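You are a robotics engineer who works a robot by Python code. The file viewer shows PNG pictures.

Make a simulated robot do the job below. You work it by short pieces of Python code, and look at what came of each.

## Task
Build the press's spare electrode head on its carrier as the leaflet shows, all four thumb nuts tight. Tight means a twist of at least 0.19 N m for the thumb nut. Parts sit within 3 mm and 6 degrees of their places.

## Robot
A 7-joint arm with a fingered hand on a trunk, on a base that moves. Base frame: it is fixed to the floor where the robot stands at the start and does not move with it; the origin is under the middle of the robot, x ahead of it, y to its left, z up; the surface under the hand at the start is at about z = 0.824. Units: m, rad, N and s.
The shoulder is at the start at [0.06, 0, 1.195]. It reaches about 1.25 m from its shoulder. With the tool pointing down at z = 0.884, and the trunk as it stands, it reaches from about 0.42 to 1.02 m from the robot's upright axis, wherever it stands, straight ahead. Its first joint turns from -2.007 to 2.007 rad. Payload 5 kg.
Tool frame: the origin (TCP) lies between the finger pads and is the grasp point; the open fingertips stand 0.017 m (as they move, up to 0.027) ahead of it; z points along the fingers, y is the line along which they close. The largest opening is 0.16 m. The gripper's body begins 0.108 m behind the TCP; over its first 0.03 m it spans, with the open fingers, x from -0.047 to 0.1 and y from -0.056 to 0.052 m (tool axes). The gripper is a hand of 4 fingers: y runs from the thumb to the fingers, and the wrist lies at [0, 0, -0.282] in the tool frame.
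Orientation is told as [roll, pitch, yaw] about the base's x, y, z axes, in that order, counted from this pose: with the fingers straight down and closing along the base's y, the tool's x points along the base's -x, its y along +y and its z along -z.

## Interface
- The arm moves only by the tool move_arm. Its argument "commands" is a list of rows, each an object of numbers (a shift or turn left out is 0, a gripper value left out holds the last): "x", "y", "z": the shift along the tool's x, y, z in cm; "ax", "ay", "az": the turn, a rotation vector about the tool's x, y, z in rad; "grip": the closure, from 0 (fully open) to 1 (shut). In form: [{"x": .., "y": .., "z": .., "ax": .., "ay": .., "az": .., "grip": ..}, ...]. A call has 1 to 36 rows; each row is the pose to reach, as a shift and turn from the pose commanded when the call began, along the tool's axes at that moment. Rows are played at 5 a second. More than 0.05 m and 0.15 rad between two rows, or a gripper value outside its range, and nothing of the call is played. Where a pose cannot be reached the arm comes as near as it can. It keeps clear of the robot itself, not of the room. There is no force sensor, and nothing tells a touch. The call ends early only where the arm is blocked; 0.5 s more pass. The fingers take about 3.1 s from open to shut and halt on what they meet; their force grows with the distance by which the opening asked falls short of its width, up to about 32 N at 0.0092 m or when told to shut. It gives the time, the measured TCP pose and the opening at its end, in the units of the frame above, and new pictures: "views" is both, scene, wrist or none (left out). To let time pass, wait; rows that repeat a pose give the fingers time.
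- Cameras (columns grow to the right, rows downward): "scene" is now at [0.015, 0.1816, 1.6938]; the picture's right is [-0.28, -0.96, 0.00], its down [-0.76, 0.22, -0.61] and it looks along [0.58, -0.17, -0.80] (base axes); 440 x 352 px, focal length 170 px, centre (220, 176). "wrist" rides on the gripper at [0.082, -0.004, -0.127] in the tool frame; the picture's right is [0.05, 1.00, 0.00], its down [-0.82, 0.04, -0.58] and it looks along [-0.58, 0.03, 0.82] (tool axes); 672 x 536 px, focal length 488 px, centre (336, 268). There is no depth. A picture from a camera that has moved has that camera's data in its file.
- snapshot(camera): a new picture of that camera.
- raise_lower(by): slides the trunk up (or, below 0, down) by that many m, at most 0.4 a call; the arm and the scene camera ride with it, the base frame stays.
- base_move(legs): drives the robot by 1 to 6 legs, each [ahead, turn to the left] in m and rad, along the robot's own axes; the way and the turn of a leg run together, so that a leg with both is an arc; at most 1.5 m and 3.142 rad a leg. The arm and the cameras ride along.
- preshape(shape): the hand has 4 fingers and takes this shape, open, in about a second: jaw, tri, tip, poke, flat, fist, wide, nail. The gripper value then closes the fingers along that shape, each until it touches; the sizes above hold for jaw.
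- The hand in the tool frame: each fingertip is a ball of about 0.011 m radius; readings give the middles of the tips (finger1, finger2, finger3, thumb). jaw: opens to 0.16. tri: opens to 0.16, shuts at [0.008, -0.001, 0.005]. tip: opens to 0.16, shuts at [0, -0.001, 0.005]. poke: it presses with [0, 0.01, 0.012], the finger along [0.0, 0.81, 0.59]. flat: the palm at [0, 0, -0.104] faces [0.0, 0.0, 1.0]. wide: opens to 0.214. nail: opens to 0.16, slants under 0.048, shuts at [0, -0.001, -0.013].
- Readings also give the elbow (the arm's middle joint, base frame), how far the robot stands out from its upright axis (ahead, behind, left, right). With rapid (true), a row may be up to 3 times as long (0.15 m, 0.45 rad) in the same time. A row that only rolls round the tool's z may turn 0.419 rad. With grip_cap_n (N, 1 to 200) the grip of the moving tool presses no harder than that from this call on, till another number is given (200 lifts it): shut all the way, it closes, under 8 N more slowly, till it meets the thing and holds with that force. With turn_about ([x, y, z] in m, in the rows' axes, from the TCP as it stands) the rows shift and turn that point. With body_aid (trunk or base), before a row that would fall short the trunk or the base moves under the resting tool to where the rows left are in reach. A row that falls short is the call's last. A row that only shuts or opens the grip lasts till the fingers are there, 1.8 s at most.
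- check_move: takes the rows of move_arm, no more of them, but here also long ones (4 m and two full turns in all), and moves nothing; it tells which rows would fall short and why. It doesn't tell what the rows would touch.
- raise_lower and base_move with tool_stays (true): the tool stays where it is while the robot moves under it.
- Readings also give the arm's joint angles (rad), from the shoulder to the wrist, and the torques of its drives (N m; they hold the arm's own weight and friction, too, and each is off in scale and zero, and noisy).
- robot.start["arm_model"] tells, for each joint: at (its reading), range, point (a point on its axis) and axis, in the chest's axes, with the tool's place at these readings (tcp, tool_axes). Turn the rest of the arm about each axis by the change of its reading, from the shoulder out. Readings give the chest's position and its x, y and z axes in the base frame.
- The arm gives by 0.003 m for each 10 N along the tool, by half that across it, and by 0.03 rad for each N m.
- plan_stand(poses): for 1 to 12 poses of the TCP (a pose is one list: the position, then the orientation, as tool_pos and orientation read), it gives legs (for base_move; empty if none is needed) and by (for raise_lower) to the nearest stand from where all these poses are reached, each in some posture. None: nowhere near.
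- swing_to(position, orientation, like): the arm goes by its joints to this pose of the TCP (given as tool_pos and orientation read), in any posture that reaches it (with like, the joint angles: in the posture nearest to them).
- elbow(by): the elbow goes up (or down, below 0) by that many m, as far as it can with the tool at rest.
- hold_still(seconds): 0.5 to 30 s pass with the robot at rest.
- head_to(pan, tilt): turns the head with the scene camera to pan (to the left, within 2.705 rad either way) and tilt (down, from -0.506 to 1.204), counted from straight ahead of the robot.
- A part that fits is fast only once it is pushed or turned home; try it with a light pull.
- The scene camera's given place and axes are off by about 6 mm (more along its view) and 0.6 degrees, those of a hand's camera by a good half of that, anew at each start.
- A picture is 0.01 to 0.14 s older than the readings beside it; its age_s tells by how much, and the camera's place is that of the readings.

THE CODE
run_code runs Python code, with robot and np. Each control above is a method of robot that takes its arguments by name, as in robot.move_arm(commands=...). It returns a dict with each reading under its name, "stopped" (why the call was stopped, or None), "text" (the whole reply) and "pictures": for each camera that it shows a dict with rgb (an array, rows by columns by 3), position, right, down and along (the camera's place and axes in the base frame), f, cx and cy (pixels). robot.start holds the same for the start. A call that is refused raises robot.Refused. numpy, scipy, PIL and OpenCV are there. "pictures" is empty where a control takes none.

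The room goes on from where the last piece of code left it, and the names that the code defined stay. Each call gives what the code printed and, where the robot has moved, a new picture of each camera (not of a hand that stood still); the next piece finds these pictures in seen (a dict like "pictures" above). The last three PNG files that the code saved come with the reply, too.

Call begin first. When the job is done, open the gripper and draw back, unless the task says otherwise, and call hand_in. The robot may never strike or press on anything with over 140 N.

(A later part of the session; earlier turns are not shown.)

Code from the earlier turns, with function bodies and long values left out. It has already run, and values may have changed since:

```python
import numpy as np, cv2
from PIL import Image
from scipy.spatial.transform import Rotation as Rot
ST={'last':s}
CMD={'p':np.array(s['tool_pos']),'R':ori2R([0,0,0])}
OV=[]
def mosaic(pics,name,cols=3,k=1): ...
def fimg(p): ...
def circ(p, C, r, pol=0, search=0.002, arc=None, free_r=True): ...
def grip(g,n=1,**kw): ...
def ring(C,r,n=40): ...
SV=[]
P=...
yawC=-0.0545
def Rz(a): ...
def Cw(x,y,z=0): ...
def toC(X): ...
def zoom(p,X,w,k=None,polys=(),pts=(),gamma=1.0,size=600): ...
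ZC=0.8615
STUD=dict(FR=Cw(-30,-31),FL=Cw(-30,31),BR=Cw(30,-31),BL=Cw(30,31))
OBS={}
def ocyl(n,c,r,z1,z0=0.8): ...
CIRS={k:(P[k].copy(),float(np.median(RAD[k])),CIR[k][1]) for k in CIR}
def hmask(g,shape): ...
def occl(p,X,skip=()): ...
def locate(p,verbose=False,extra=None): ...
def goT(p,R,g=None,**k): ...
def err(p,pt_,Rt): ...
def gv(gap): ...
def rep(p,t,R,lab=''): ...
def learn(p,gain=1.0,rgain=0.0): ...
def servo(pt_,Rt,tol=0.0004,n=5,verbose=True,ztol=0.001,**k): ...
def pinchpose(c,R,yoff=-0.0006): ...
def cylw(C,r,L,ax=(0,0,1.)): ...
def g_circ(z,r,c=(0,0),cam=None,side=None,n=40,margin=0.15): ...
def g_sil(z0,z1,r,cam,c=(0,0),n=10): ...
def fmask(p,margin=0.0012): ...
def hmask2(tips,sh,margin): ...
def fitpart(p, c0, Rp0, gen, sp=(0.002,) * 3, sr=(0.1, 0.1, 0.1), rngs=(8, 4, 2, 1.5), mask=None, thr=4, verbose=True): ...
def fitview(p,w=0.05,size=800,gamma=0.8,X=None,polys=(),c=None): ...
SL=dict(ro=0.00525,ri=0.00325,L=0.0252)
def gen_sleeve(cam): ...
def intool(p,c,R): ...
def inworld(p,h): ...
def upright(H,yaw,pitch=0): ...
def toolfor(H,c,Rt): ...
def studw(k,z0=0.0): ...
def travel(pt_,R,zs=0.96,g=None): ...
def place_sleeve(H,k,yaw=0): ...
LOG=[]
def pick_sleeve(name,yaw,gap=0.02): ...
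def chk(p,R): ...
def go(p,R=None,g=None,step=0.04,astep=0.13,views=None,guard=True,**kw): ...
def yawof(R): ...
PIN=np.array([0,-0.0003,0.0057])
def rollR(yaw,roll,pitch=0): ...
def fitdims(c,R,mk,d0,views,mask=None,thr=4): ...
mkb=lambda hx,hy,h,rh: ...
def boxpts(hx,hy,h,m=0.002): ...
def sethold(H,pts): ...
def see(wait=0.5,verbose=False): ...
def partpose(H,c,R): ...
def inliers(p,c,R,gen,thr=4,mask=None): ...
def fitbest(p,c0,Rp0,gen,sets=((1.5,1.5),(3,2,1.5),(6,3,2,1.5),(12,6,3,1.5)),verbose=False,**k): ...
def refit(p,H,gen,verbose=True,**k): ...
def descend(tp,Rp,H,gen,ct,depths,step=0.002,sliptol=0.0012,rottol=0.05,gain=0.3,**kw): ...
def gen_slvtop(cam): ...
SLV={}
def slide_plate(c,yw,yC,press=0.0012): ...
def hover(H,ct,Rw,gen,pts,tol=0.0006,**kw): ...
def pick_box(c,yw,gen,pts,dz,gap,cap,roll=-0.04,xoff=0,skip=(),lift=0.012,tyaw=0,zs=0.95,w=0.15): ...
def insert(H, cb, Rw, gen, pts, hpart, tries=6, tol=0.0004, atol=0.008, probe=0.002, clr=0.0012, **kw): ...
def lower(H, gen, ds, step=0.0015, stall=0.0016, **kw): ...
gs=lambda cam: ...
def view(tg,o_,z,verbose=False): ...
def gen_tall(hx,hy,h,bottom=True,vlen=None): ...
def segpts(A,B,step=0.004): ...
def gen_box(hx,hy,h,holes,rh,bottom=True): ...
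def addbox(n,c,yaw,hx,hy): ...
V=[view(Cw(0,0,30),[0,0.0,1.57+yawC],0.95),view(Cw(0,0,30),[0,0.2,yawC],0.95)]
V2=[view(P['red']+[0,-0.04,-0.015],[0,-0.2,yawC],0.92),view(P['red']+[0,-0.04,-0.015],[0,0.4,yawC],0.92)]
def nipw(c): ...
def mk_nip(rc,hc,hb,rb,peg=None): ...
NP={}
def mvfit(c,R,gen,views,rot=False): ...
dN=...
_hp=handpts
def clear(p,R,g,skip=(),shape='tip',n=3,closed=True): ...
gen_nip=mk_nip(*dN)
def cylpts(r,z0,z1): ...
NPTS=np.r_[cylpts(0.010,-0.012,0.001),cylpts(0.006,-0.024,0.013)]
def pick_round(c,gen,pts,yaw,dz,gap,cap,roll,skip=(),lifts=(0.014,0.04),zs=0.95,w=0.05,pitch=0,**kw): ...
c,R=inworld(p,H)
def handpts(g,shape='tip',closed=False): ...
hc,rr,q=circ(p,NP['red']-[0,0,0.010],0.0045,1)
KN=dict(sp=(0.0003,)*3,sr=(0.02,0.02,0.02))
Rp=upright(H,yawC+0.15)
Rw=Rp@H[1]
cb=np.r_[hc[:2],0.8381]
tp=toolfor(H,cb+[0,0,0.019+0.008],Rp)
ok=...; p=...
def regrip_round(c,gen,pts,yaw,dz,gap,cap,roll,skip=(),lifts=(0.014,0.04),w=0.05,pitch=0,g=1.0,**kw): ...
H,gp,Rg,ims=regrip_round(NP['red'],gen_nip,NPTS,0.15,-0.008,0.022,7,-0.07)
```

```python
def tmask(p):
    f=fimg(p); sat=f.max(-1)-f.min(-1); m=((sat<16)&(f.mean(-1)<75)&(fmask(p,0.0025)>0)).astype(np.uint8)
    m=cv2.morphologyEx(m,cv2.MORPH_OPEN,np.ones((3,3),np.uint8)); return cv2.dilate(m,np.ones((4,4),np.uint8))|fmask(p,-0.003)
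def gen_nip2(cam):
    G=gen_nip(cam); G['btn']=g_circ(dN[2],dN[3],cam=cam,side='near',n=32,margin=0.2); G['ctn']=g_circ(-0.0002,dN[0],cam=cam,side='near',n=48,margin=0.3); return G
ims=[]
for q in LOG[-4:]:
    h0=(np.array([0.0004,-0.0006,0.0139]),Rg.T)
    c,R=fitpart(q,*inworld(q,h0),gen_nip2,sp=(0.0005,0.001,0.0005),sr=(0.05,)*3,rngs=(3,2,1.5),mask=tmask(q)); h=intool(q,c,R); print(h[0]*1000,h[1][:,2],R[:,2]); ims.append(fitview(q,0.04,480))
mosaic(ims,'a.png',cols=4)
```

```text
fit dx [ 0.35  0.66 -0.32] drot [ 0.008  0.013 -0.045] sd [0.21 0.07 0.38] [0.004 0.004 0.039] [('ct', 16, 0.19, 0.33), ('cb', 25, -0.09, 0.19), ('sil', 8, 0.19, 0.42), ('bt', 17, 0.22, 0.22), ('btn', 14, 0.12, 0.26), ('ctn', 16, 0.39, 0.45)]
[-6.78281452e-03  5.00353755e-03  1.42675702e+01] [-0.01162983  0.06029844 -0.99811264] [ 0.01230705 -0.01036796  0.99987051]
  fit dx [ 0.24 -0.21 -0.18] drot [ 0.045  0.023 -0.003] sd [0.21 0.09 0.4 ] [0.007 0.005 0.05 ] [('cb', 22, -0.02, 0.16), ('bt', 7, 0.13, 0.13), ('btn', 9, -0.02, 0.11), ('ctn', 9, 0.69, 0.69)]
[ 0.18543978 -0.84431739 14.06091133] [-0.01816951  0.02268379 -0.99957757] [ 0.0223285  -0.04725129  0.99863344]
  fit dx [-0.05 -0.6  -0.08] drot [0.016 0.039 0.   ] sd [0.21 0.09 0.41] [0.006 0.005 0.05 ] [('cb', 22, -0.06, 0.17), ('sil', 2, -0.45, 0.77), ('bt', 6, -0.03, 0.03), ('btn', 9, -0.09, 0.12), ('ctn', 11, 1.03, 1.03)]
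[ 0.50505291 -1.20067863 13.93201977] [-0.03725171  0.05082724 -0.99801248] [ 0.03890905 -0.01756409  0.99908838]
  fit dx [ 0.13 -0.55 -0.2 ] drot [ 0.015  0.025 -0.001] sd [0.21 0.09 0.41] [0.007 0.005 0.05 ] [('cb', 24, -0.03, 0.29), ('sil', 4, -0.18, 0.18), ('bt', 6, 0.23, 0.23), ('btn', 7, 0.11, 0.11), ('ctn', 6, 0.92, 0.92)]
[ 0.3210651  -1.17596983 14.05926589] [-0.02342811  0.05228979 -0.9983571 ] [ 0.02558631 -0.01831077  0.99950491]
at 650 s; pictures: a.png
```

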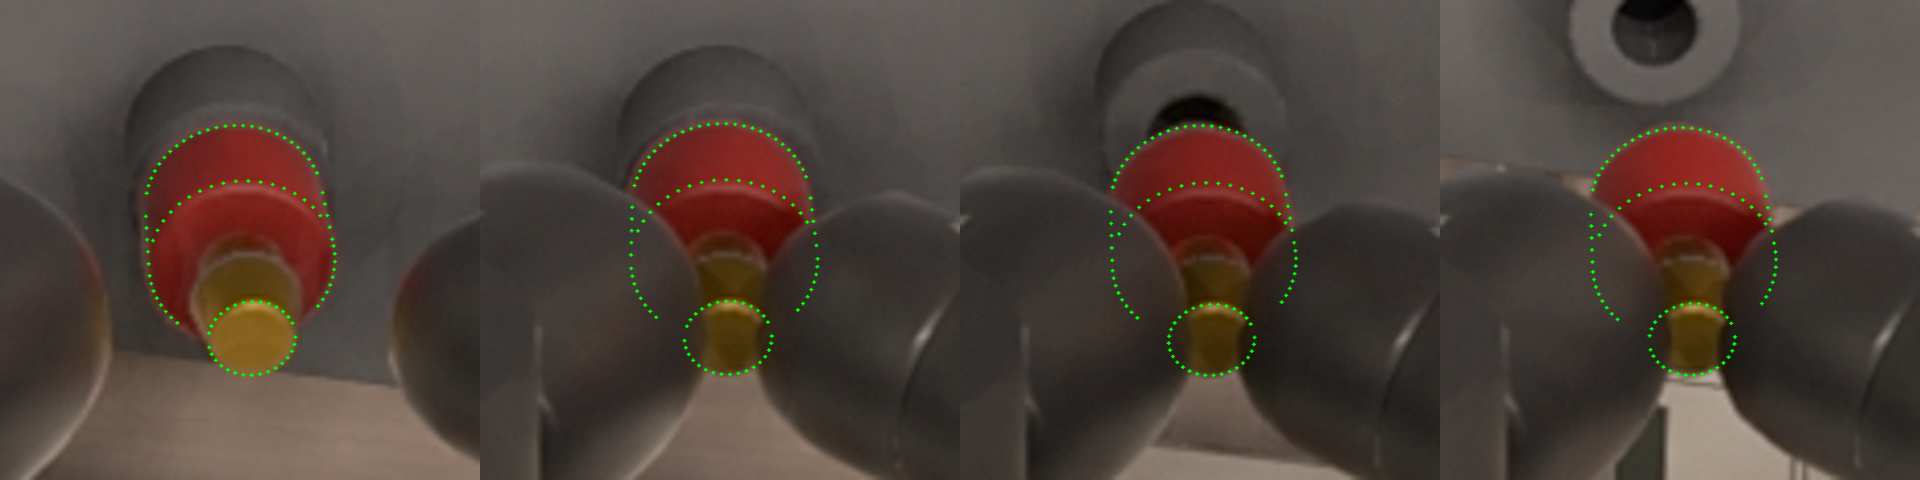

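```python
_fb=fitbest
def fitbest(p,*a,**k):
    if isinstance(k.get('mask'),str):
        if 'tm' not in p: p['tm']=tmask(p)
        k['mask']=p['tm']
    return _fb(p,*a,**k)
def gen_nip2(cam):
    G=gen_nip(cam); G['btn']=g_circ(dN[2],dN[3],cam=cam,side='near',n=32,margin=0.2); G['ctn']=g_circ(0.0003,dN[0]-0.0002,cam=cam,side='near',n=32,margin=0.3); return G
KN=dict(sp=(0.0002,0.0004,0.0002),sr=(0.01,0.01,0.01),mask='t')
H=(np.array([0.0002,-0.00118,0.0141]),h[1]); H,c,R=refit(ST['pic'],H,gen_nip2,**KN); sethold(H,NPTS); print(H[0]*1000,H[1][:,2])
ocyl('holdR',NP['red'],0.009,0.8381); CIRS['holdR']=(np.r_[hc[:2],0.8381],0.00448,1)
def place_nip(H,hole,yaw=0):
    cb=P[hole].copy(); Rp=upright(H,yawC+yaw); Rw=Rp@H[1]; tp=toolfor(H,cb+[0,0,0.019],Rp); print(clear(tp-[0,0,0.009],Rp,0.02))
    travel(tp,Rp,zs=0.96); goT(tp+[0,0,0.03],Rp,step=0.015); p=see(); learn(p); H,c,R=refit(p,H,gen_nip2,**KN)
    Rp=upright(H,yawC+yaw); Rw=Rp@H[1]; tp=toolfor(H,cb+[0,0,0.019],Rp); goT(tp+[0,0,0.008],Rp,step=0.006); p=see(0.5,True); learn(p,0.7); H,c,R=refit(p,H,gen_nip2,**KN); ims=[fitview(p,0.05,600,polys=[(ring(cb,0.0044),(255,0,0))])]
    H,p,ok=insert(H,cb,Rw,gen_nip2,NPTS,0.019,tries=4,tol=0.0004,atol=0.2,probe=0.003,clr=0.002,**KN); print(ok)
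    if ok:
        z=toC(inworld(p,H)[0])[2]; H,p,ok=lower(H,gen_nip2,[0.002,0.004,(z-9.7)/1000],**KN)
    return H,ok,ims+[fitview(p,0.05,600)]
H,ok,ims=place_nip(H,'hR'); mosaic(ims,'a.png',cols=2)
```

```text
score 0.62 C [ 202.68 -128.74   26.53] axis [ 0.026 -0.018] yaw 0.05
[ 0.26944093 -1.17395545 14.16455728] [-0.02423226  0.05222481 -0.99834131]
[(6.0, 'carrier', 'thumb'), (6.3, 'blL', 'f3c'), (9.4, 'blR', 'thumb')]
  score 0.69 C [-73.38 -31.97  49.04] axis [-0.007  0.02 ] yaw -0.1
  loc dx [-0.33 -0.07 -0.97  0.12 -0.74  0.13] sd [0.07 0.05 0.08] [('cB1', 3, 0.27), ('cR', 12, -0.07), ('cL', 12, 0.01), ('mRB', 5, -0.16), ('mLB', 5, -0.34), ('blRB', 6, -0.17), ('blRL', 21, 0.39), ('blLB', 6, 0.23), ('hL', [0.27, 0.04]), ('lug1', [0.05, 0.01]), ('tipFR', [-0.02, -0.53])]
  score 0.49 C [-72.75 -31.57  27.81] axis [-0.006  0.014] yaw -0.1
  aim [ 0.48 -0.7  -0.4 ] [-0.007  0.003 -0.002] 0.44
  aim [ 0.36 -0.88 -0.45] [-0.017  0.004 -0.002] 0.5
  aim [0.14 0.19 0.67] [-0.012  0.001  0.001] 0.45
 probe 0 [-0.22  0.65 -3.22] [-0.019 -0.006  0.001] slip [-0.06 -0.26 -0.03]
True
  down 2.0 C [-73.56 -29.93  13.42] lag -0.36 tool lag -0.33 axis [0.001 0.037] yaw -0.097 0.62
  down 4.0 C [-73.85 -30.09  12.06] lag 0.28 tool lag 0.05 axis [0.006 0.035] yaw -0.097 0.63
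  down 6.1 C [-73.67 -30.27  10.44] lag 0.75 tool lag 0.54 axis [0.002 0.032] yaw -0.095 0.6
at 665 s; pictures: scene, wrist, a.png
```

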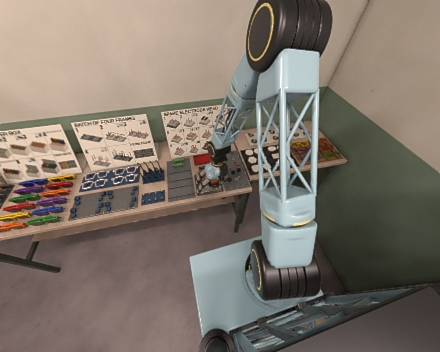

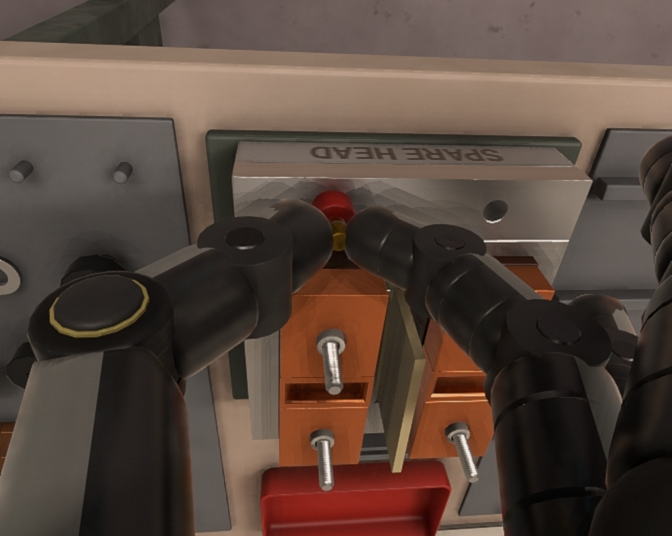

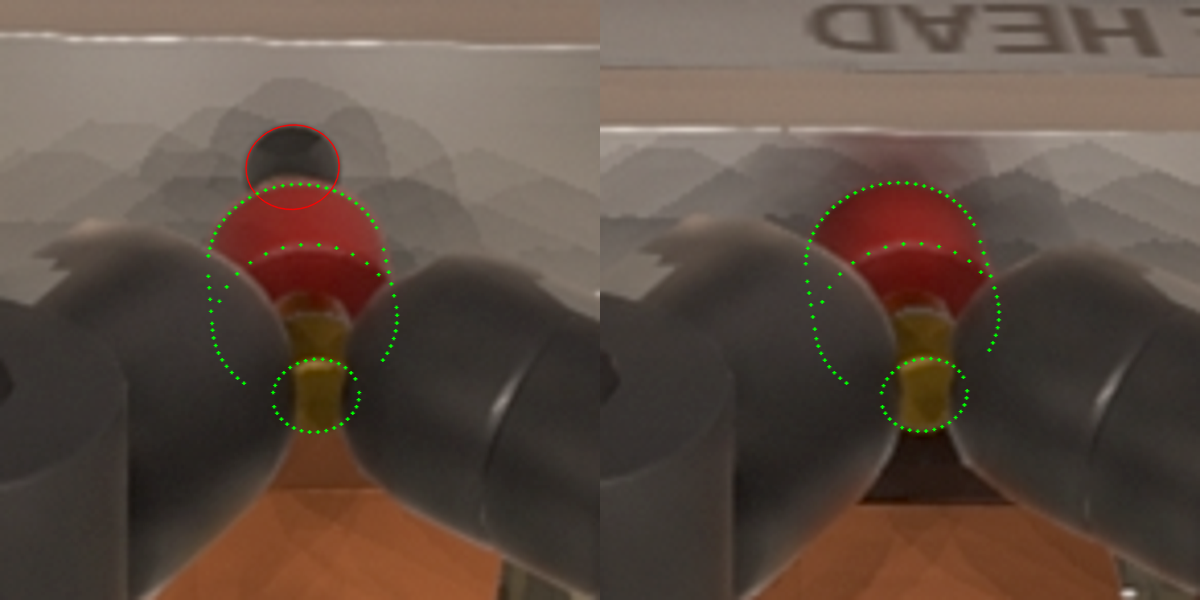

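```python
H,p,ok=lower(H,gen_nip2,[0.0015],**KN); go(CMD['p']+[0,0,0.001]); grip(gv(0.02),1); sethold(None,None); go(CMD['p']+[0,0,0.03],step=0.008); p=see()
c,R=fitbest(p,P['hR']+[0,0,0.01],np.eye(3),gen_nip2,sp=(0.001,)*3,sr=(0.03,)*3,verbose=True); imA=fitview(p,0.05,600)
CIRS.pop('hR'); ocyl('nipR',P['hR'],0.008,ZC+0.010); ocyl('nipRt',P['hR'],0.0043,ZC+0.0215)
Rg=rollR(yawC+0.15,-0.06); gp=NP['blue']+[0,0,0.008]-Rg@PIN
travel(gp,Rg,zs=0.96,g=gv(0.022)); goT(gp+[0,0,0.04],Rg,step=0.02); p=see(); learn(p); goT(gp+[0,0,0.015],Rg,step=0.008); p=see(); learn(p,0.7)
H,gp,Rg,ims=regrip_round(NP['blue'],gen_nip2,NPTS,0.15,-0.008,0.022,7,-0.06,skip=['blue','bluet'],mask='t'); ocyl('holdB',NP['blue'],0.009,0.8381)
mosaic([imA]+ims,'a.png',cols=3)
```

```text
down 1.5 C [-72.69 -30.77   9.85] lag 0.9 tool lag 0.78 axis [0.012 0.021] yaw -0.097 0.63
  score 0.81 C [-72.79 -31.05   9.99] axis [0.019 0.002] yaw 0.054
  pre [-1.55 -0.24 -0.41] 0.57
  pre [-1.05 -0.04  1.11] 0.55
  pre [ 0.61 -0.7  -0.71] 0.62
  pre [-0.44  0.15  1.52] 0.58
0.0032 [[0.0297, 0.0996, 0.0034], [0.0003, 0.0115, 0.0062], [-0.0302, 0.0965, 0.0036], [0.0004, -0.0154, 0.0042]]
  score 0.71 C [ 203.07 -207.23  -13.53] axis [ 0.004 -0.002] yaw 0.048
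  score 0.64 C [ 203.32 -207.61    1.41] axis [0.033 0.016] yaw 0.041
[ 0.55523572 -0.66576223 12.68824275] [-0.03202561  0.07721215 -0.9965002 ] 0.0032
  score 0.54 C [ 202.42 -207.29   26.97] axis [0.027 0.033] yaw 0.09
[ 0.45385581 -0.8360985  12.74056885] [-0.025896    0.09338379 -0.99529336] 0.0032
at 686 s; pictures: scene, wrist, a.png
```

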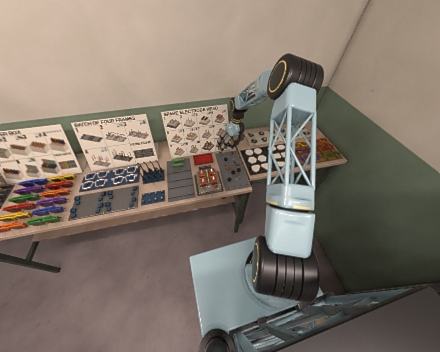

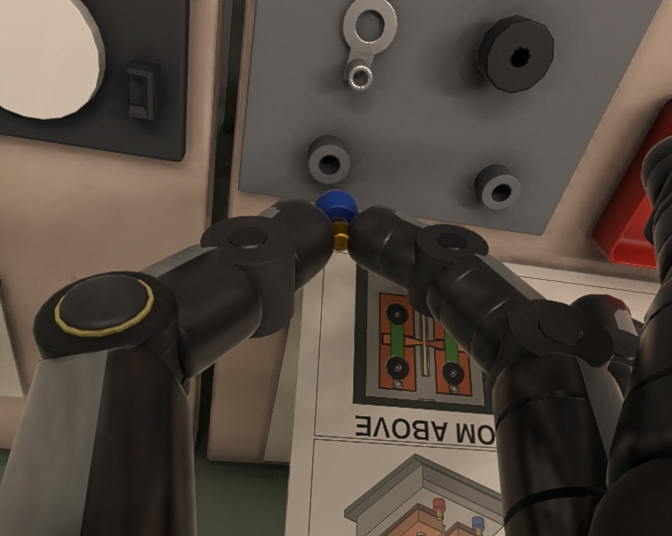

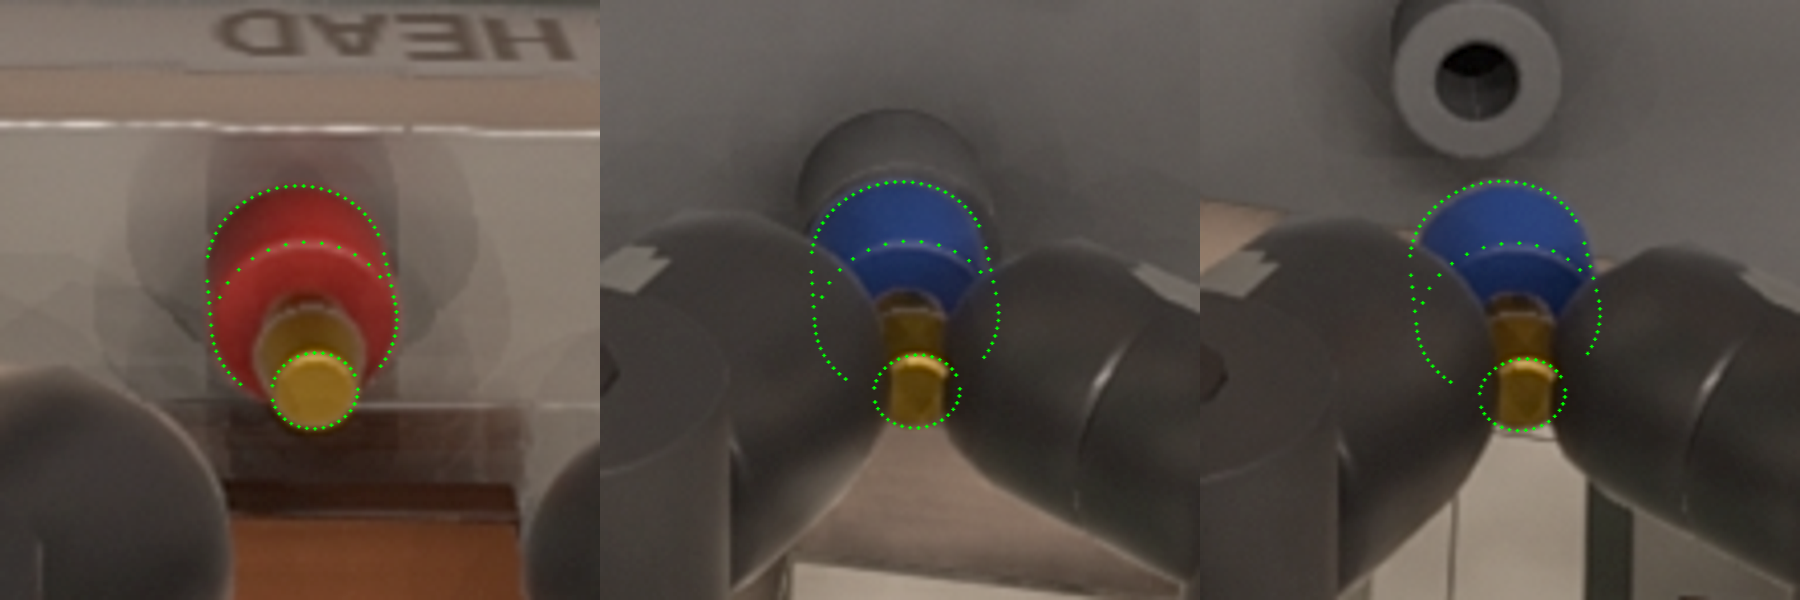

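```python
ax=np.array([-0.02,0.078,-1.0]); ax/=np.linalg.norm(ax); v=np.cross(H[1][:,2],ax); H=(H[0],Rot.from_rotvec(v).as_matrix()@H[1])
H,ok,ims=place_nip(H,'hL')
if ok and toC(inworld(ST['pic'],H)[0])[2]<11.5:
    H,p,ok=lower(H,gen_nip2,[0.0012],**KN); go(CMD['p']+[0,0,0.001]); grip(gv(0.02),1); sethold(None,None); go(CMD['p']+[0,0,0.03],step=0.008); p=see()
    c,R=fitbest(p,P['hL']+[0,0,0.01],np.eye(3),gen_nip2,sp=(0.001,)*3,sr=(0.03,)*3,verbose=True); ims.append(fitview(p,0.05,600))
    CIRS.pop('hL'); ocyl('nipL',P['hL'],0.008,ZC+0.010); ocyl('nipLt',P['hL'],0.0043,ZC+0.0215)
mosaic(ims,'a.png',cols=3)
```

```text
[(3.9, 'carrier', 'thumb'), (8.1, 'blL', 'thumb'), (9.8, 'plL', 'thumb')]
  score 0.68 C [-73.23  31.16  50.78] axis [-0.016 -0.005] yaw -0.055
  loc dx [-0.94 -0.08 -0.61  0.48 -0.95 -1.21] sd [0.16 0.06 0.14] [('cR', 13, -0.01), ('cL', 21, 0.3), ('mLB', 9, -0.07), ('blLB', 4, 0.27), ('blLL', 21, -0.04), ('tipFL', [0.23, -0.14])]
  score 0.4 C [-73.07  30.82  27.47] axis [ 0.003 -0.001] yaw -0.055
  aim [-0.26  0.13 -0.63] [0.002 0.006 0.003] 0.54
 probe 0 [-0.98  0.14 -2.72] [0.003 0.009 0.003] slip [-0.02  0.06 -0.04]
True
  down 2.0 C [-73.89  30.29  13.7 ] lag -0.5 tool lag -0.5 axis [ 0.009 -0.004] yaw -0.054 0.75
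  down 4.0 C [-73.78  30.42  12.14] lag -0.06 tool lag -0.06 axis [ 0.01  -0.003] yaw -0.054 0.76
  down 6.5 C [-73.46  30.78  10.92] lag 1.2 tool lag 1.03 axis [ 0.014 -0.002] yaw -0.053 0.74
  down 1.2 C [-73.36  30.82  10.72] lag 0.98 tool lag 0.86 axis [0.017 0.   ] yaw -0.053 0.78
  score 0.82 C [-73.39  30.85  10.8 ] axis [0.018 0.   ] yaw 0.055
at 704 s; pictures: scene, wrist, a.png
```

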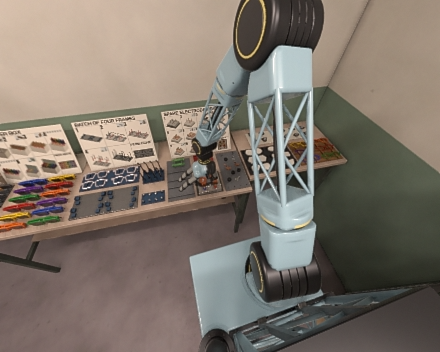

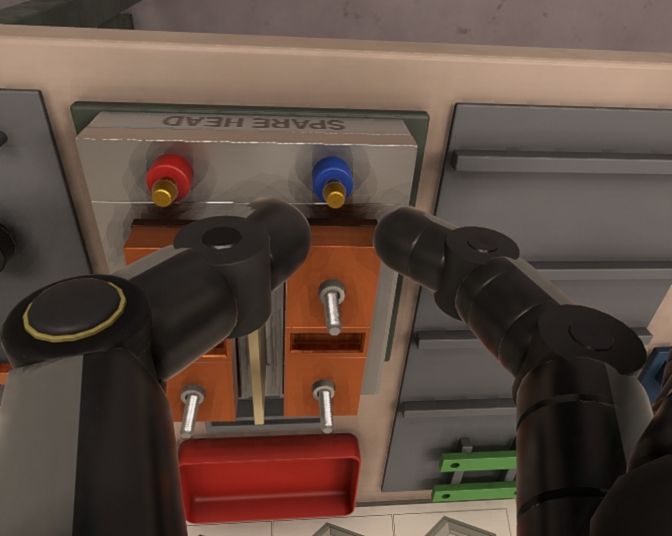

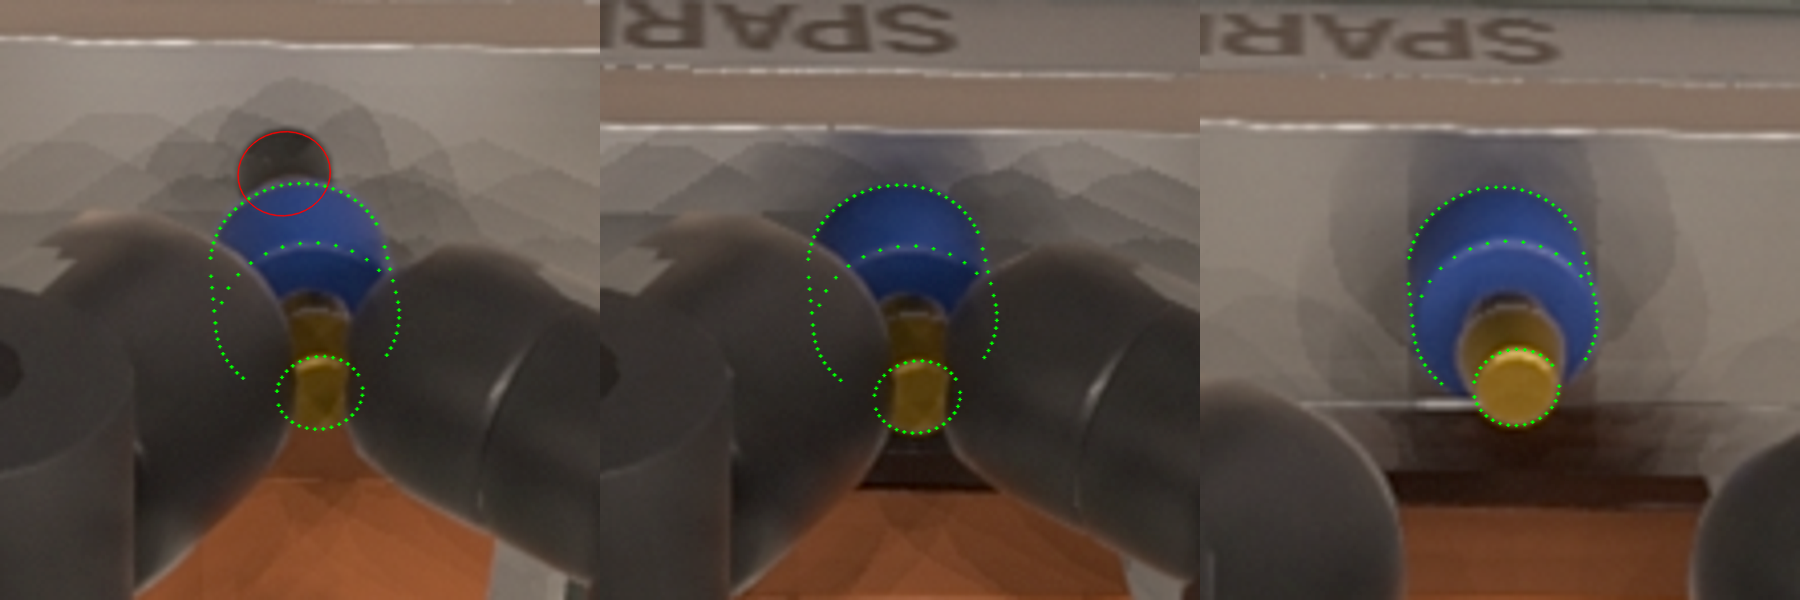

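```python
def mk_lug(ro,ri,t,xb,hb,rbo,rbi):
    def hid(X,cam):
        d=cam-X; tt=np.clip(-((X[:,:2]-[xb,0])*d[:,:2]).sum(1)/(d[:,:2]**2).sum(1),0,(hb-X[:,2])/d[:,2]); return np.linalg.norm(X[:,:2]+d[:,:2]*tt[:,None]-[xb,0],axis=1)<0.0056
    def gen(cam):
        G={}
        for n,(X,T) in dict(ot=g_circ(0,ro,cam=cam,side='far',n=72,margin=0),ob=g_circ(-t,ro,cam=cam,side='near',n=72,margin=0.05),it=g_circ(0,ri,n=48)).items():
            k=~hid(X,cam)&~((X[:,0]>0.007)&(np.abs(X[:,1])<0.006)); G[n]=(X[k],T[k])
        G['bo']=g_circ(hb,rbo,(xb,0),n=40); G['bi']=g_circ(hb,rbi,(xb,0),n=24)
        return G
    return gen
dL=np.array([0.0105,0.00545,0.003,0.0168,0.0119,0.00465,0.0029]); LG={}
LV=[q for q in SV[:6]+V2+[OV[2]]]
for it in range(2):
    for k in('lug1','lug2'):
        d=P[k+'b']-P[k]; c0,R0_=LG.get(k,(P[k],Rz(np.arctan2(d[1],d[0])))); vs=[q for q in LV if np.linalg.norm(q['position']-c0)<0.33]
        c,R,e=mvfit(c0,R0_,mk_lug(*dL),vs,rot=True); LG[k]=(c,R); print(k,c*1000,yawof(R),e)
    dL=np.mean([fitdims(*LG[k],mk_lug,dL,[q for q in LV if np.linalg.norm(q['position']-LG[k][0])<0.33]) for k in LG],0); print(dL*1000)
gen_lug=mk_lug(*dL)
ims=[]
for q,k in[(SV[2],'lug1'),(SV[3],'lug2'),(V2[2],'lug2')]:
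    q['fit']=LG[k]+(gen_lug,); ims.append(fitview(q,0.045,640))
mosaic(ims,'a.png',cols=3)
for k,yws in(('lug2',(-0.12,0.1)),('lug1',(1.55,1.65,-1.62))):
    for yw in yws:
        R=rollR(yw,-0.07); b=LG[k][0]+LG[k][1]@[dL[3],0,0]; b[2]=0.839; print(k,yw,clear(b-R@PIN,R,0.018,skip=[k+'b'],n=5))
print([ (round(q['gap'],4),q['tips'][0].tolist()) for q in LOG[::25]])
```

```text
lug1 [605.02272443 -96.98426746 828.21872999] -1.2316024872736344 0.191725783610949
lug2 [ 771.42877058 -131.23393467  828.43900513] -0.12252637713430116 0.14791737044772024
[10.45234608  5.49956166  0.18546019 16.73755413 11.76821603  4.55320904
  2.89442537]
lug1 [604.92112823 -96.99801278 828.33904226] -1.2284334972100766 0.14754674052277064
lug2 [ 771.41152705 -131.21782589  828.53552532] -0.12272348138194412 0.12821912675259933
[10.44677691  5.50984301  0.20937293 16.75603982 11.64770277  4.53514163
  2.89879159]
lug2 -0.12 [(0.6, 'table', 'thumb'), (3.6, 'holdR', 'f3c'), (7.4, 'lug2', 'thumb'), (7.8, 'n4', 'finger'), (10.5, 'lenses', 'thumb')]
lug2 0.1 [(0.6, 'table', 'thumb'), (4.2, 'n4', 'finger'), (6.0, 'lug2', 'finger'), (10.8, 'lenses', 'thumb'), (10.8, 'tray', 'f3')]
lug1 1.55 [(0.2, 'n3', 'thumb'), (0.6, 'table', 'thumb'), (1.5, 'n2', 'thumb'), (4.6, 'lug1', 'finger'), (15.1, 'peg3', 'finger')]
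lug1 1.65 [(-0.8, 'n2', 'thumb'), (0.6, 'table', 'thumb'), (1.9, 'n3', 'thumb'), (5.6, 'lug1', 'finger'), (16.2, 'peg3', 'finger')]
lug1 -1.62 [(0.5, 'n3', 'finger'), (0.6, 'table', 'thumb'), (1.1, 'e2', 'f3'), (2.1, 'e2f', 'f3c'), (2.8, 'lug1', 'thumb')]
[(0.0199, [0.0302, 0.1241, -0.0148]), (0.0064, [0.0298, 0.0944, 0.0035]), (0.0376, [0.0297, 0.0941, 0.0048]), (0.0352, [0.0293, 0.0964, 0.0041]), (0.1076, [0.0298, 0.0993, 0.0048]), (0.1079, [0.0298, 0.0977, 0.0035]), (0.0963, [0.0293, 0.1055, 0.0007]), (0.0646, [0.0306, 0.0953, 0.0043]), (0.0119, [0.0301, 0.095, 0.0049]), (0.0209, [0.0302, 0.1226, -0.0129])]
at 704 s; pictures: a.png
```

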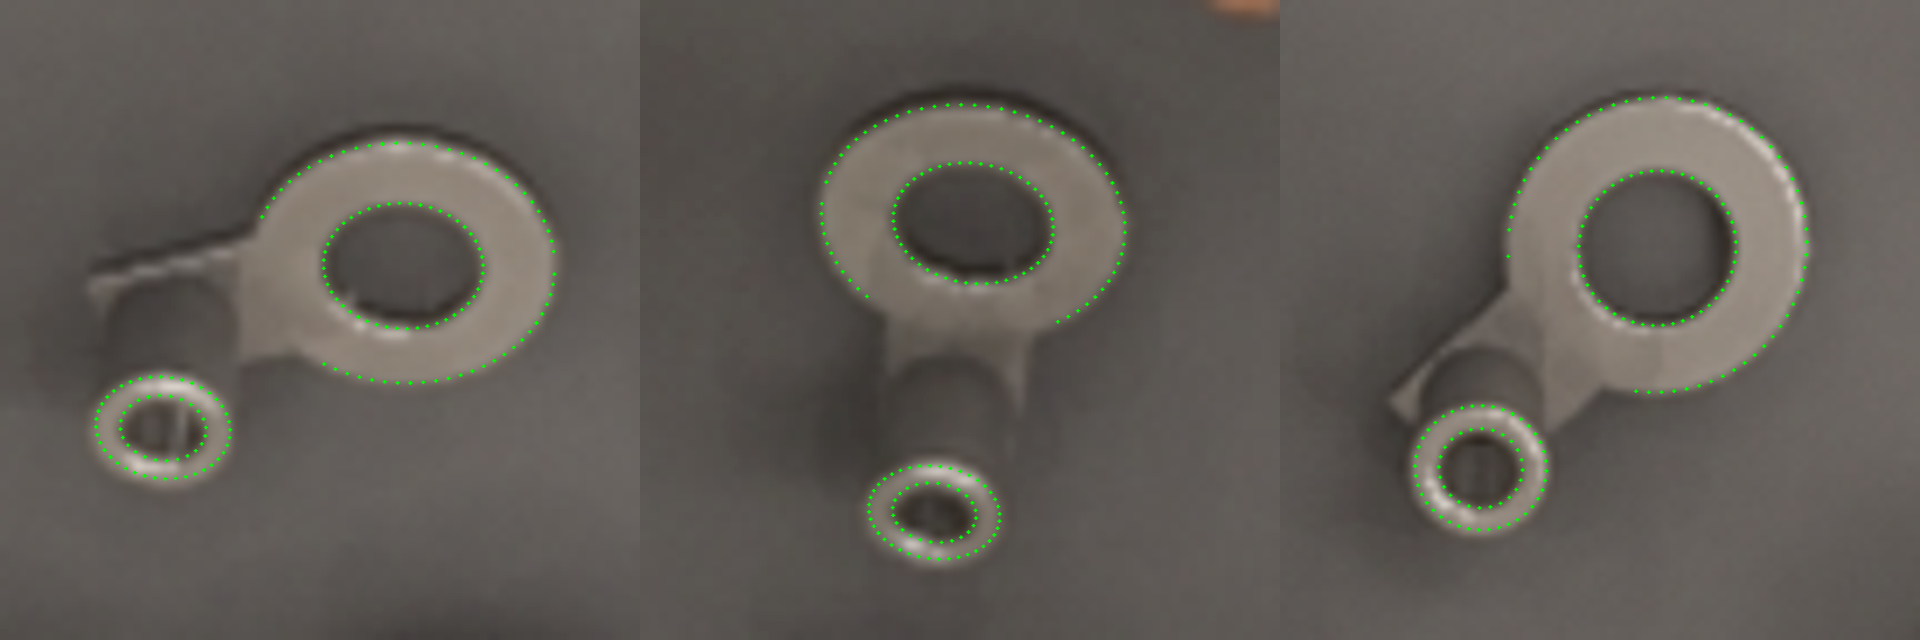

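```python
LPTS=np.r_[cylpts(0.012,-0.004,0.001),cylpts(0.006,-0.004,0.013)+[0.0168,0,0]]
def pick_gen(c,R,gen,pts,pin,Rrel,gap,cap,skip=(),lifts=(0.01,0.035),w=0.06,zs=0.96,hs=(0.04,0.02),g=1.0,tol=(0.0004,0.0007,0.0006),**kw):
    # pin: pinch point in the part's frame; Rrel: tool axes in the part's (upright) frame
    def pose(c,R): Rg=Rz(yawof(R))@Rrel; return c+Rz(yawof(R))@pin-Rg@(PIN+[0,0.0008,0]),Rg
    gp,Rg=pose(c,R); print(clear(gp,Rg,gap,skip=skip,n=4))
    travel(gp,Rg,zs=zs,g=gv(gap))
    for i,h in enumerate(hs): goT(gp+[0,0,h],Rg,step=0.02 if i==0 else 0.006); p=see(); learn(p,1 if i==0 else 0.7)
    for i in range(5):
        goT(gp,Rg,step=0.004); p=see(); c1,R1=fitbest(p,c,R,gen,sp=(0.001,0.001,0.0001),sr=(0.002,0.002,0.03),**kw)
        if p['score']<0.45: c1,R1=c,R
        e=Rg.T@(p['pt']-pose(c1,R1)[0]); print('  pre',(e*1000).round(2),round(p['score'],2))
        if (np.abs(e)<tol).all(): break
        learn(p,0.6); gp=gp+0.5*(pose(c1,R1)[0]-gp)
    for k in skip: OBS.pop(k,None); CIRS.pop(k,None)
    grip(g,2,grip_cap_n=cap); p1=see(); print(p1['gap'],p1['tips'].tolist())
    c,R=fitbest(p1,c1,R1,gen,sp=(0.001,0.001,0.0007),verbose=True,**kw); H=intool(p1,c,R); sethold(H,pts); ims=[fitview(p1,w,600)]
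    for i,l in enumerate(lifts):
        goT(gp+[0,0,l],Rg,step=0.003 if i==0 else 0.012); p=see(); H,c,R=refit(p,H,gen,sp=(0.0007,)*3,**kw); print(H[0]*1000,H[1][:,2],p['gap'])
    return H,gp,Rg,ims+[fitview(p,w,600)]
def handpts(g,shape='tip',closed=False):
    X,r,nm=_hp(g,shape)
    if closed and shape!='jaw':
        X=np.r_[X,[[.03,.095,.005],[-.03,.095,.005],[.03,.112,-.005],[-.03,.112,-.005]]]; r=np.r_[r,[.0115]*4]; nm=nm+['f1c','f3c']*2
    return X,r,nm
H,gp,Rg,ims=pick_gen(*LG['lug2'],gen_lug,LPTS,np.array([dL[3],0,0.0108]),rollR(0.05,-0.07),0.018,6,skip=['lug2','lug2b'],mask='t')
mosaic(ims,'a.png',cols=2)
```

```text
[(0.9, 'table', 'thumb'), (2.1, 'holdR', 'f3c'), (7.4, 'n4', 'finger'), (10.0, 'lenses', 'thumb')]
  pre [-0.39  0.11 -0.28] 0.79
0.0053 [[0.0294, 0.1018, 0.0016], [0.001, 0.013, 0.0062], [-0.0305, 0.1045, -0.001], [0.0003, -0.0153, 0.0043]]
  score 0.87 C [ 148.56 -200.6   -32.97] axis [ 0.001 -0.025] yaw -0.085
  score 0.89 C [ 148.79 -200.64  -23.49] axis [-0.003 -0.014] yaw 0.02
[16.80370228  1.52233662 16.40989005] [ 0.00219813  0.06013639 -0.99818775] 0.0053
  score 0.58 C [ 147.93 -200.26    1.41] axis [ 0.003 -0.014] yaw 0.018
[16.73708004  1.51794963 16.62471836] [-0.00352359  0.06146278 -0.99810316] 0.0053
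at 718 s; pictures: scene, wrist, a.png
```

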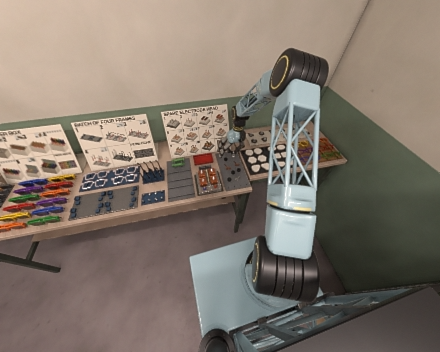

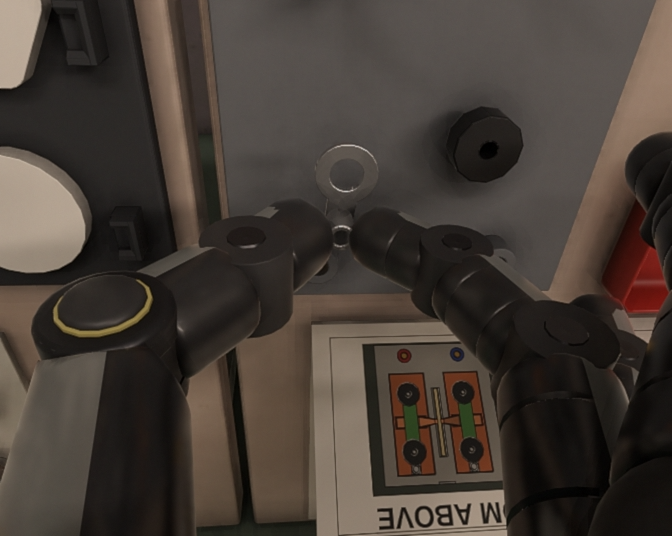

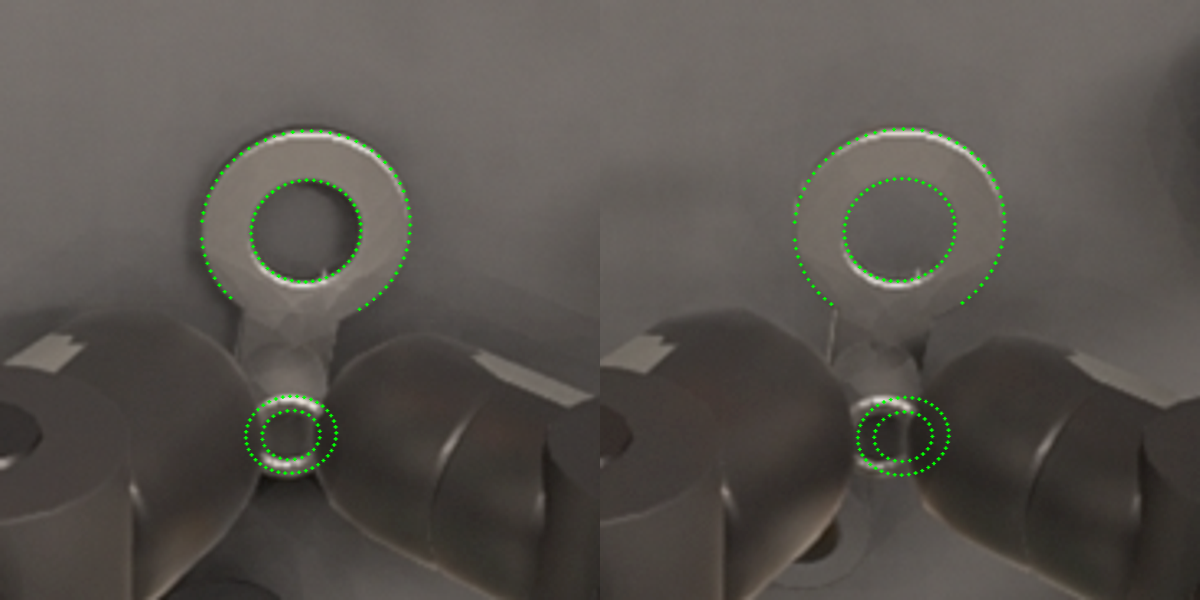

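```python
p1=LOG[-3]; H=intool(p1,*p1['fit'][:2]); sethold(H,LPTS); print(H[0]*1000,H[1].round(3))
KL=dict(sp=(0.0003,0.0005,0.0003),sr=(0.008,0.008,0.008),mask='t')
gs2=lambda cam:dict(to=g_circ(0,SL['ro'],n=60))
for k in STUD:
    r_=[toC(fitpart(q,STUD[k]+[0,0,SL['L']],np.eye(3),gs2,sp=(0.001,0.001,1e-5),sr=(1e-5,)*3,rngs=(2.5,1.5),thr=3,verbose=False,mask=q['mask'])[0]) for q in V]; print(k,np.round(r_,2).tolist()); SLV[k]=np.mean(r_,0)
def place_lug(H,k):
    cb=Cw(*SLV[k]); Rw=Rz(yawC); ct=cb+[0,0,0.0024+0.023]; tp,Rp=partpose(H,ct,Rw); print(clear(tp-[0,0,0.026],Rp,0.016,n=4))
    goT(tp+[0,0,0.02],Rp,step=0.02); p=see(); learn(p,1,1); goT(tp+[0,0,0.005],Rp,step=0.006); p=see(0.5,True); learn(p,0.7); H,c,R=refit(p,H,gen_lug,**KL)
    tp,Rp=partpose(H,ct,Rw); p=servo(tp,Rp,tol=0.0008,step=0.004,n=3); H,c,R=refit(p,H,gen_lug,**KL); ims=[fitview(p,0.06,600,polys=studw(k,0.025))]
    o,ok=descend(tp,Rp,H,gen_lug,ct,[0.007,0.018],step=0.003,**KL); p=o[-1]; ims.append(fitview(p,0.06,600,polys=studw(k,0.025)))
    if ok: H,p,ok=insert(H,cb,Rw,gen_lug,LPTS,0.0024,tries=4,tol=0.0004,atol=0.03,probe=0.002,clr=0.0012,**KL); print(ok)
    return H,ok,ims+[fitview(p,0.06,600,polys=studw(k,0.025))]
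go(np.r_[CMD['p'][:2],0.96],step=0.02)
H,ok,ims=place_lug(H,'BL'); mosaic(ims,'a.png',cols=3)
```

```text
[16.83733556  1.48687275 16.34916755] [[-0.997 -0.074 -0.002]
 [-0.074  0.996  0.049]
 [-0.001  0.049 -0.999]]
FR [[-29.71, -30.54, 25.2], [-29.56, -30.59, 25.2]]
FL [[-30.13, 31.56, 25.2], [-30.21, 31.53, 25.2]]
BR [[30.3, -31.48, 25.2], [30.14, -31.55, 25.2]]
BL [[29.71, 30.47, 25.2], [29.66, 30.47, 25.2]]
[(0.6, 'bar', 'thumb'), (2.3, 'blL', 'thumb'), (8.9, 'studBL', 'finger'), (9.6, 'slvBL', 'finger')]
  loc dx [-0.92  0.53  0.11 -0.84 -0.2   1.37] sd [0.08 0.06 0.09] [('cB1', 3, -0.23), ('cB2', 5, 0.47), ('cR', 14, 0.29), ('cL', 17, 0.04), ('mLB', 10, 0.01), ('mLL', 9, 0.06), ('blRB', 8, -0.15), ('blRR', 13, 0.04), ('blLL', 16, -0.03), ('g2R', [0.06, 0.16])]
  score 0.65 C [29.94 30.   55.63] axis [0.005 0.011] yaw -0.001
 servo 0 [-0.5   0.63 -0.59] [-4.4  1.3 -0.3] sd [0.07 0.05 0.08]
  score 0.76 C [29.14 31.04 49.96] axis [0.003 0.013] yaw 0.002
 d 7.0 tool err [ 0.7   0.51 -0.67] slip [-0.   -0.01  0.01] 0.008 part C [30.34 30.97 42.88] axis [0.006 0.021] yaw 0.002 gap 0.0049 sc 0.77
 d 18.0 tool err [ 0.4  -0.11  0.42] slip [-0.01 -0.01  0.03] 0.01 part C [30.09 30.33 32.95] axis [0.006 0.024] yaw 0.002 gap 0.0049 sc 0.69
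  aim [-0.45  0.33 -0.01] [-0.016  0.003  0.004] 0.57
  aim [-0.21 -0.22 -0.56] [-0.016  0.002  0.003] 0.59
 probe 0 [ 0.66 -0.23 -1.34] [-0.021  0.005  0.003] slip [ 0.16  0.22 -0.03]
True
at 732 s; pictures: scene, wrist, a.png
```

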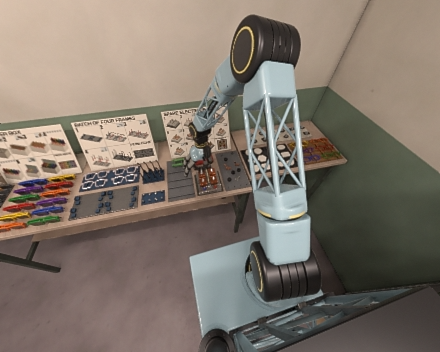

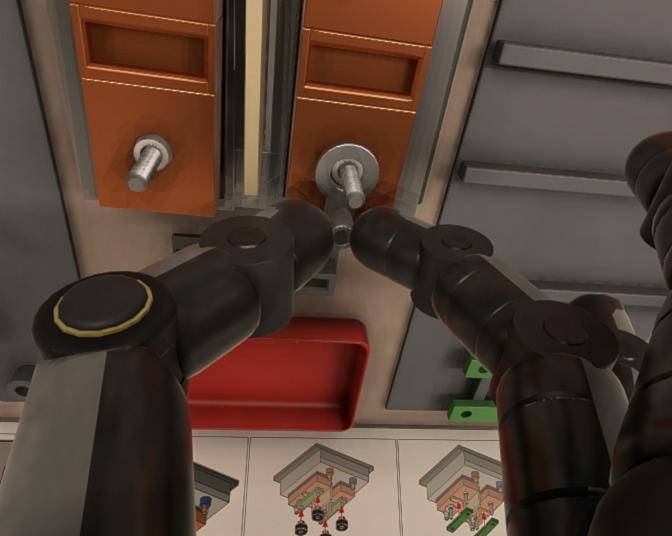

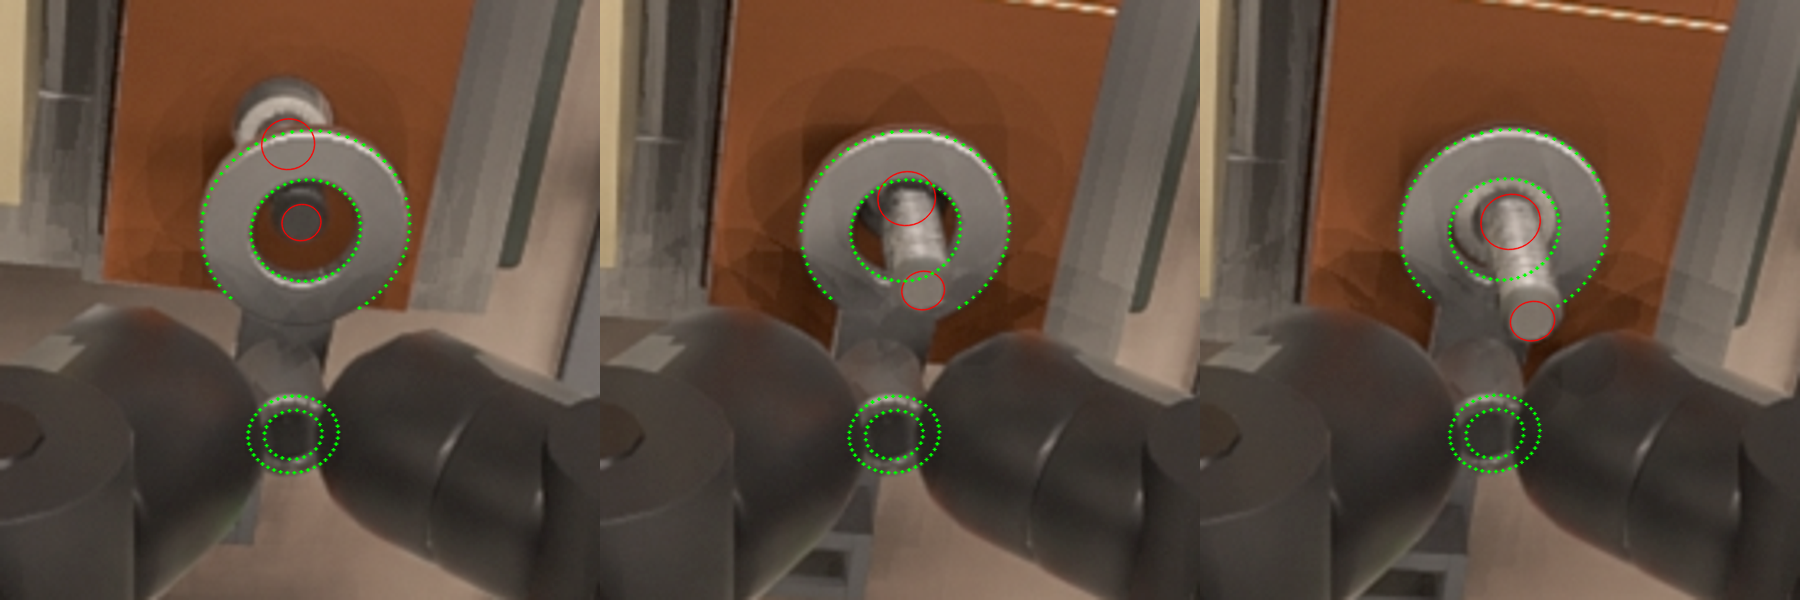

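```python
H,p,ok=lower(H,gen_lug,[0.0012,0.0024],**KL)
grip(gv(0.014),1); sethold(None,None); go(CMD['p']+[0,0,0.035],step=0.006); p=see()
c,R=fitbest(p,Cw(29.7,30.5,24),Rz(yawC),gen_lug,sp=(0.001,)*3,sr=(0.01,0.01,0.1),verbose=True,mask='t'); imA=fitview(p,0.06,900)
Image.fromarray(imA).save('a.png')
```

```text
down 1.2 C [29.86 29.84 25.17] lag 0.03 tool lag 0.02 axis [0.008 0.031] yaw 0.002 0.63
  down 2.4 C [29.95 29.92 24.85] lag 0.91 tool lag 0.66 axis [0.009 0.029] yaw 0.002 0.65
  score 0.67 C [29.93 30.63 25.25] axis [-0.006  0.007] yaw -0.051
at 737 s; pictures: scene, wrist, a.png
```

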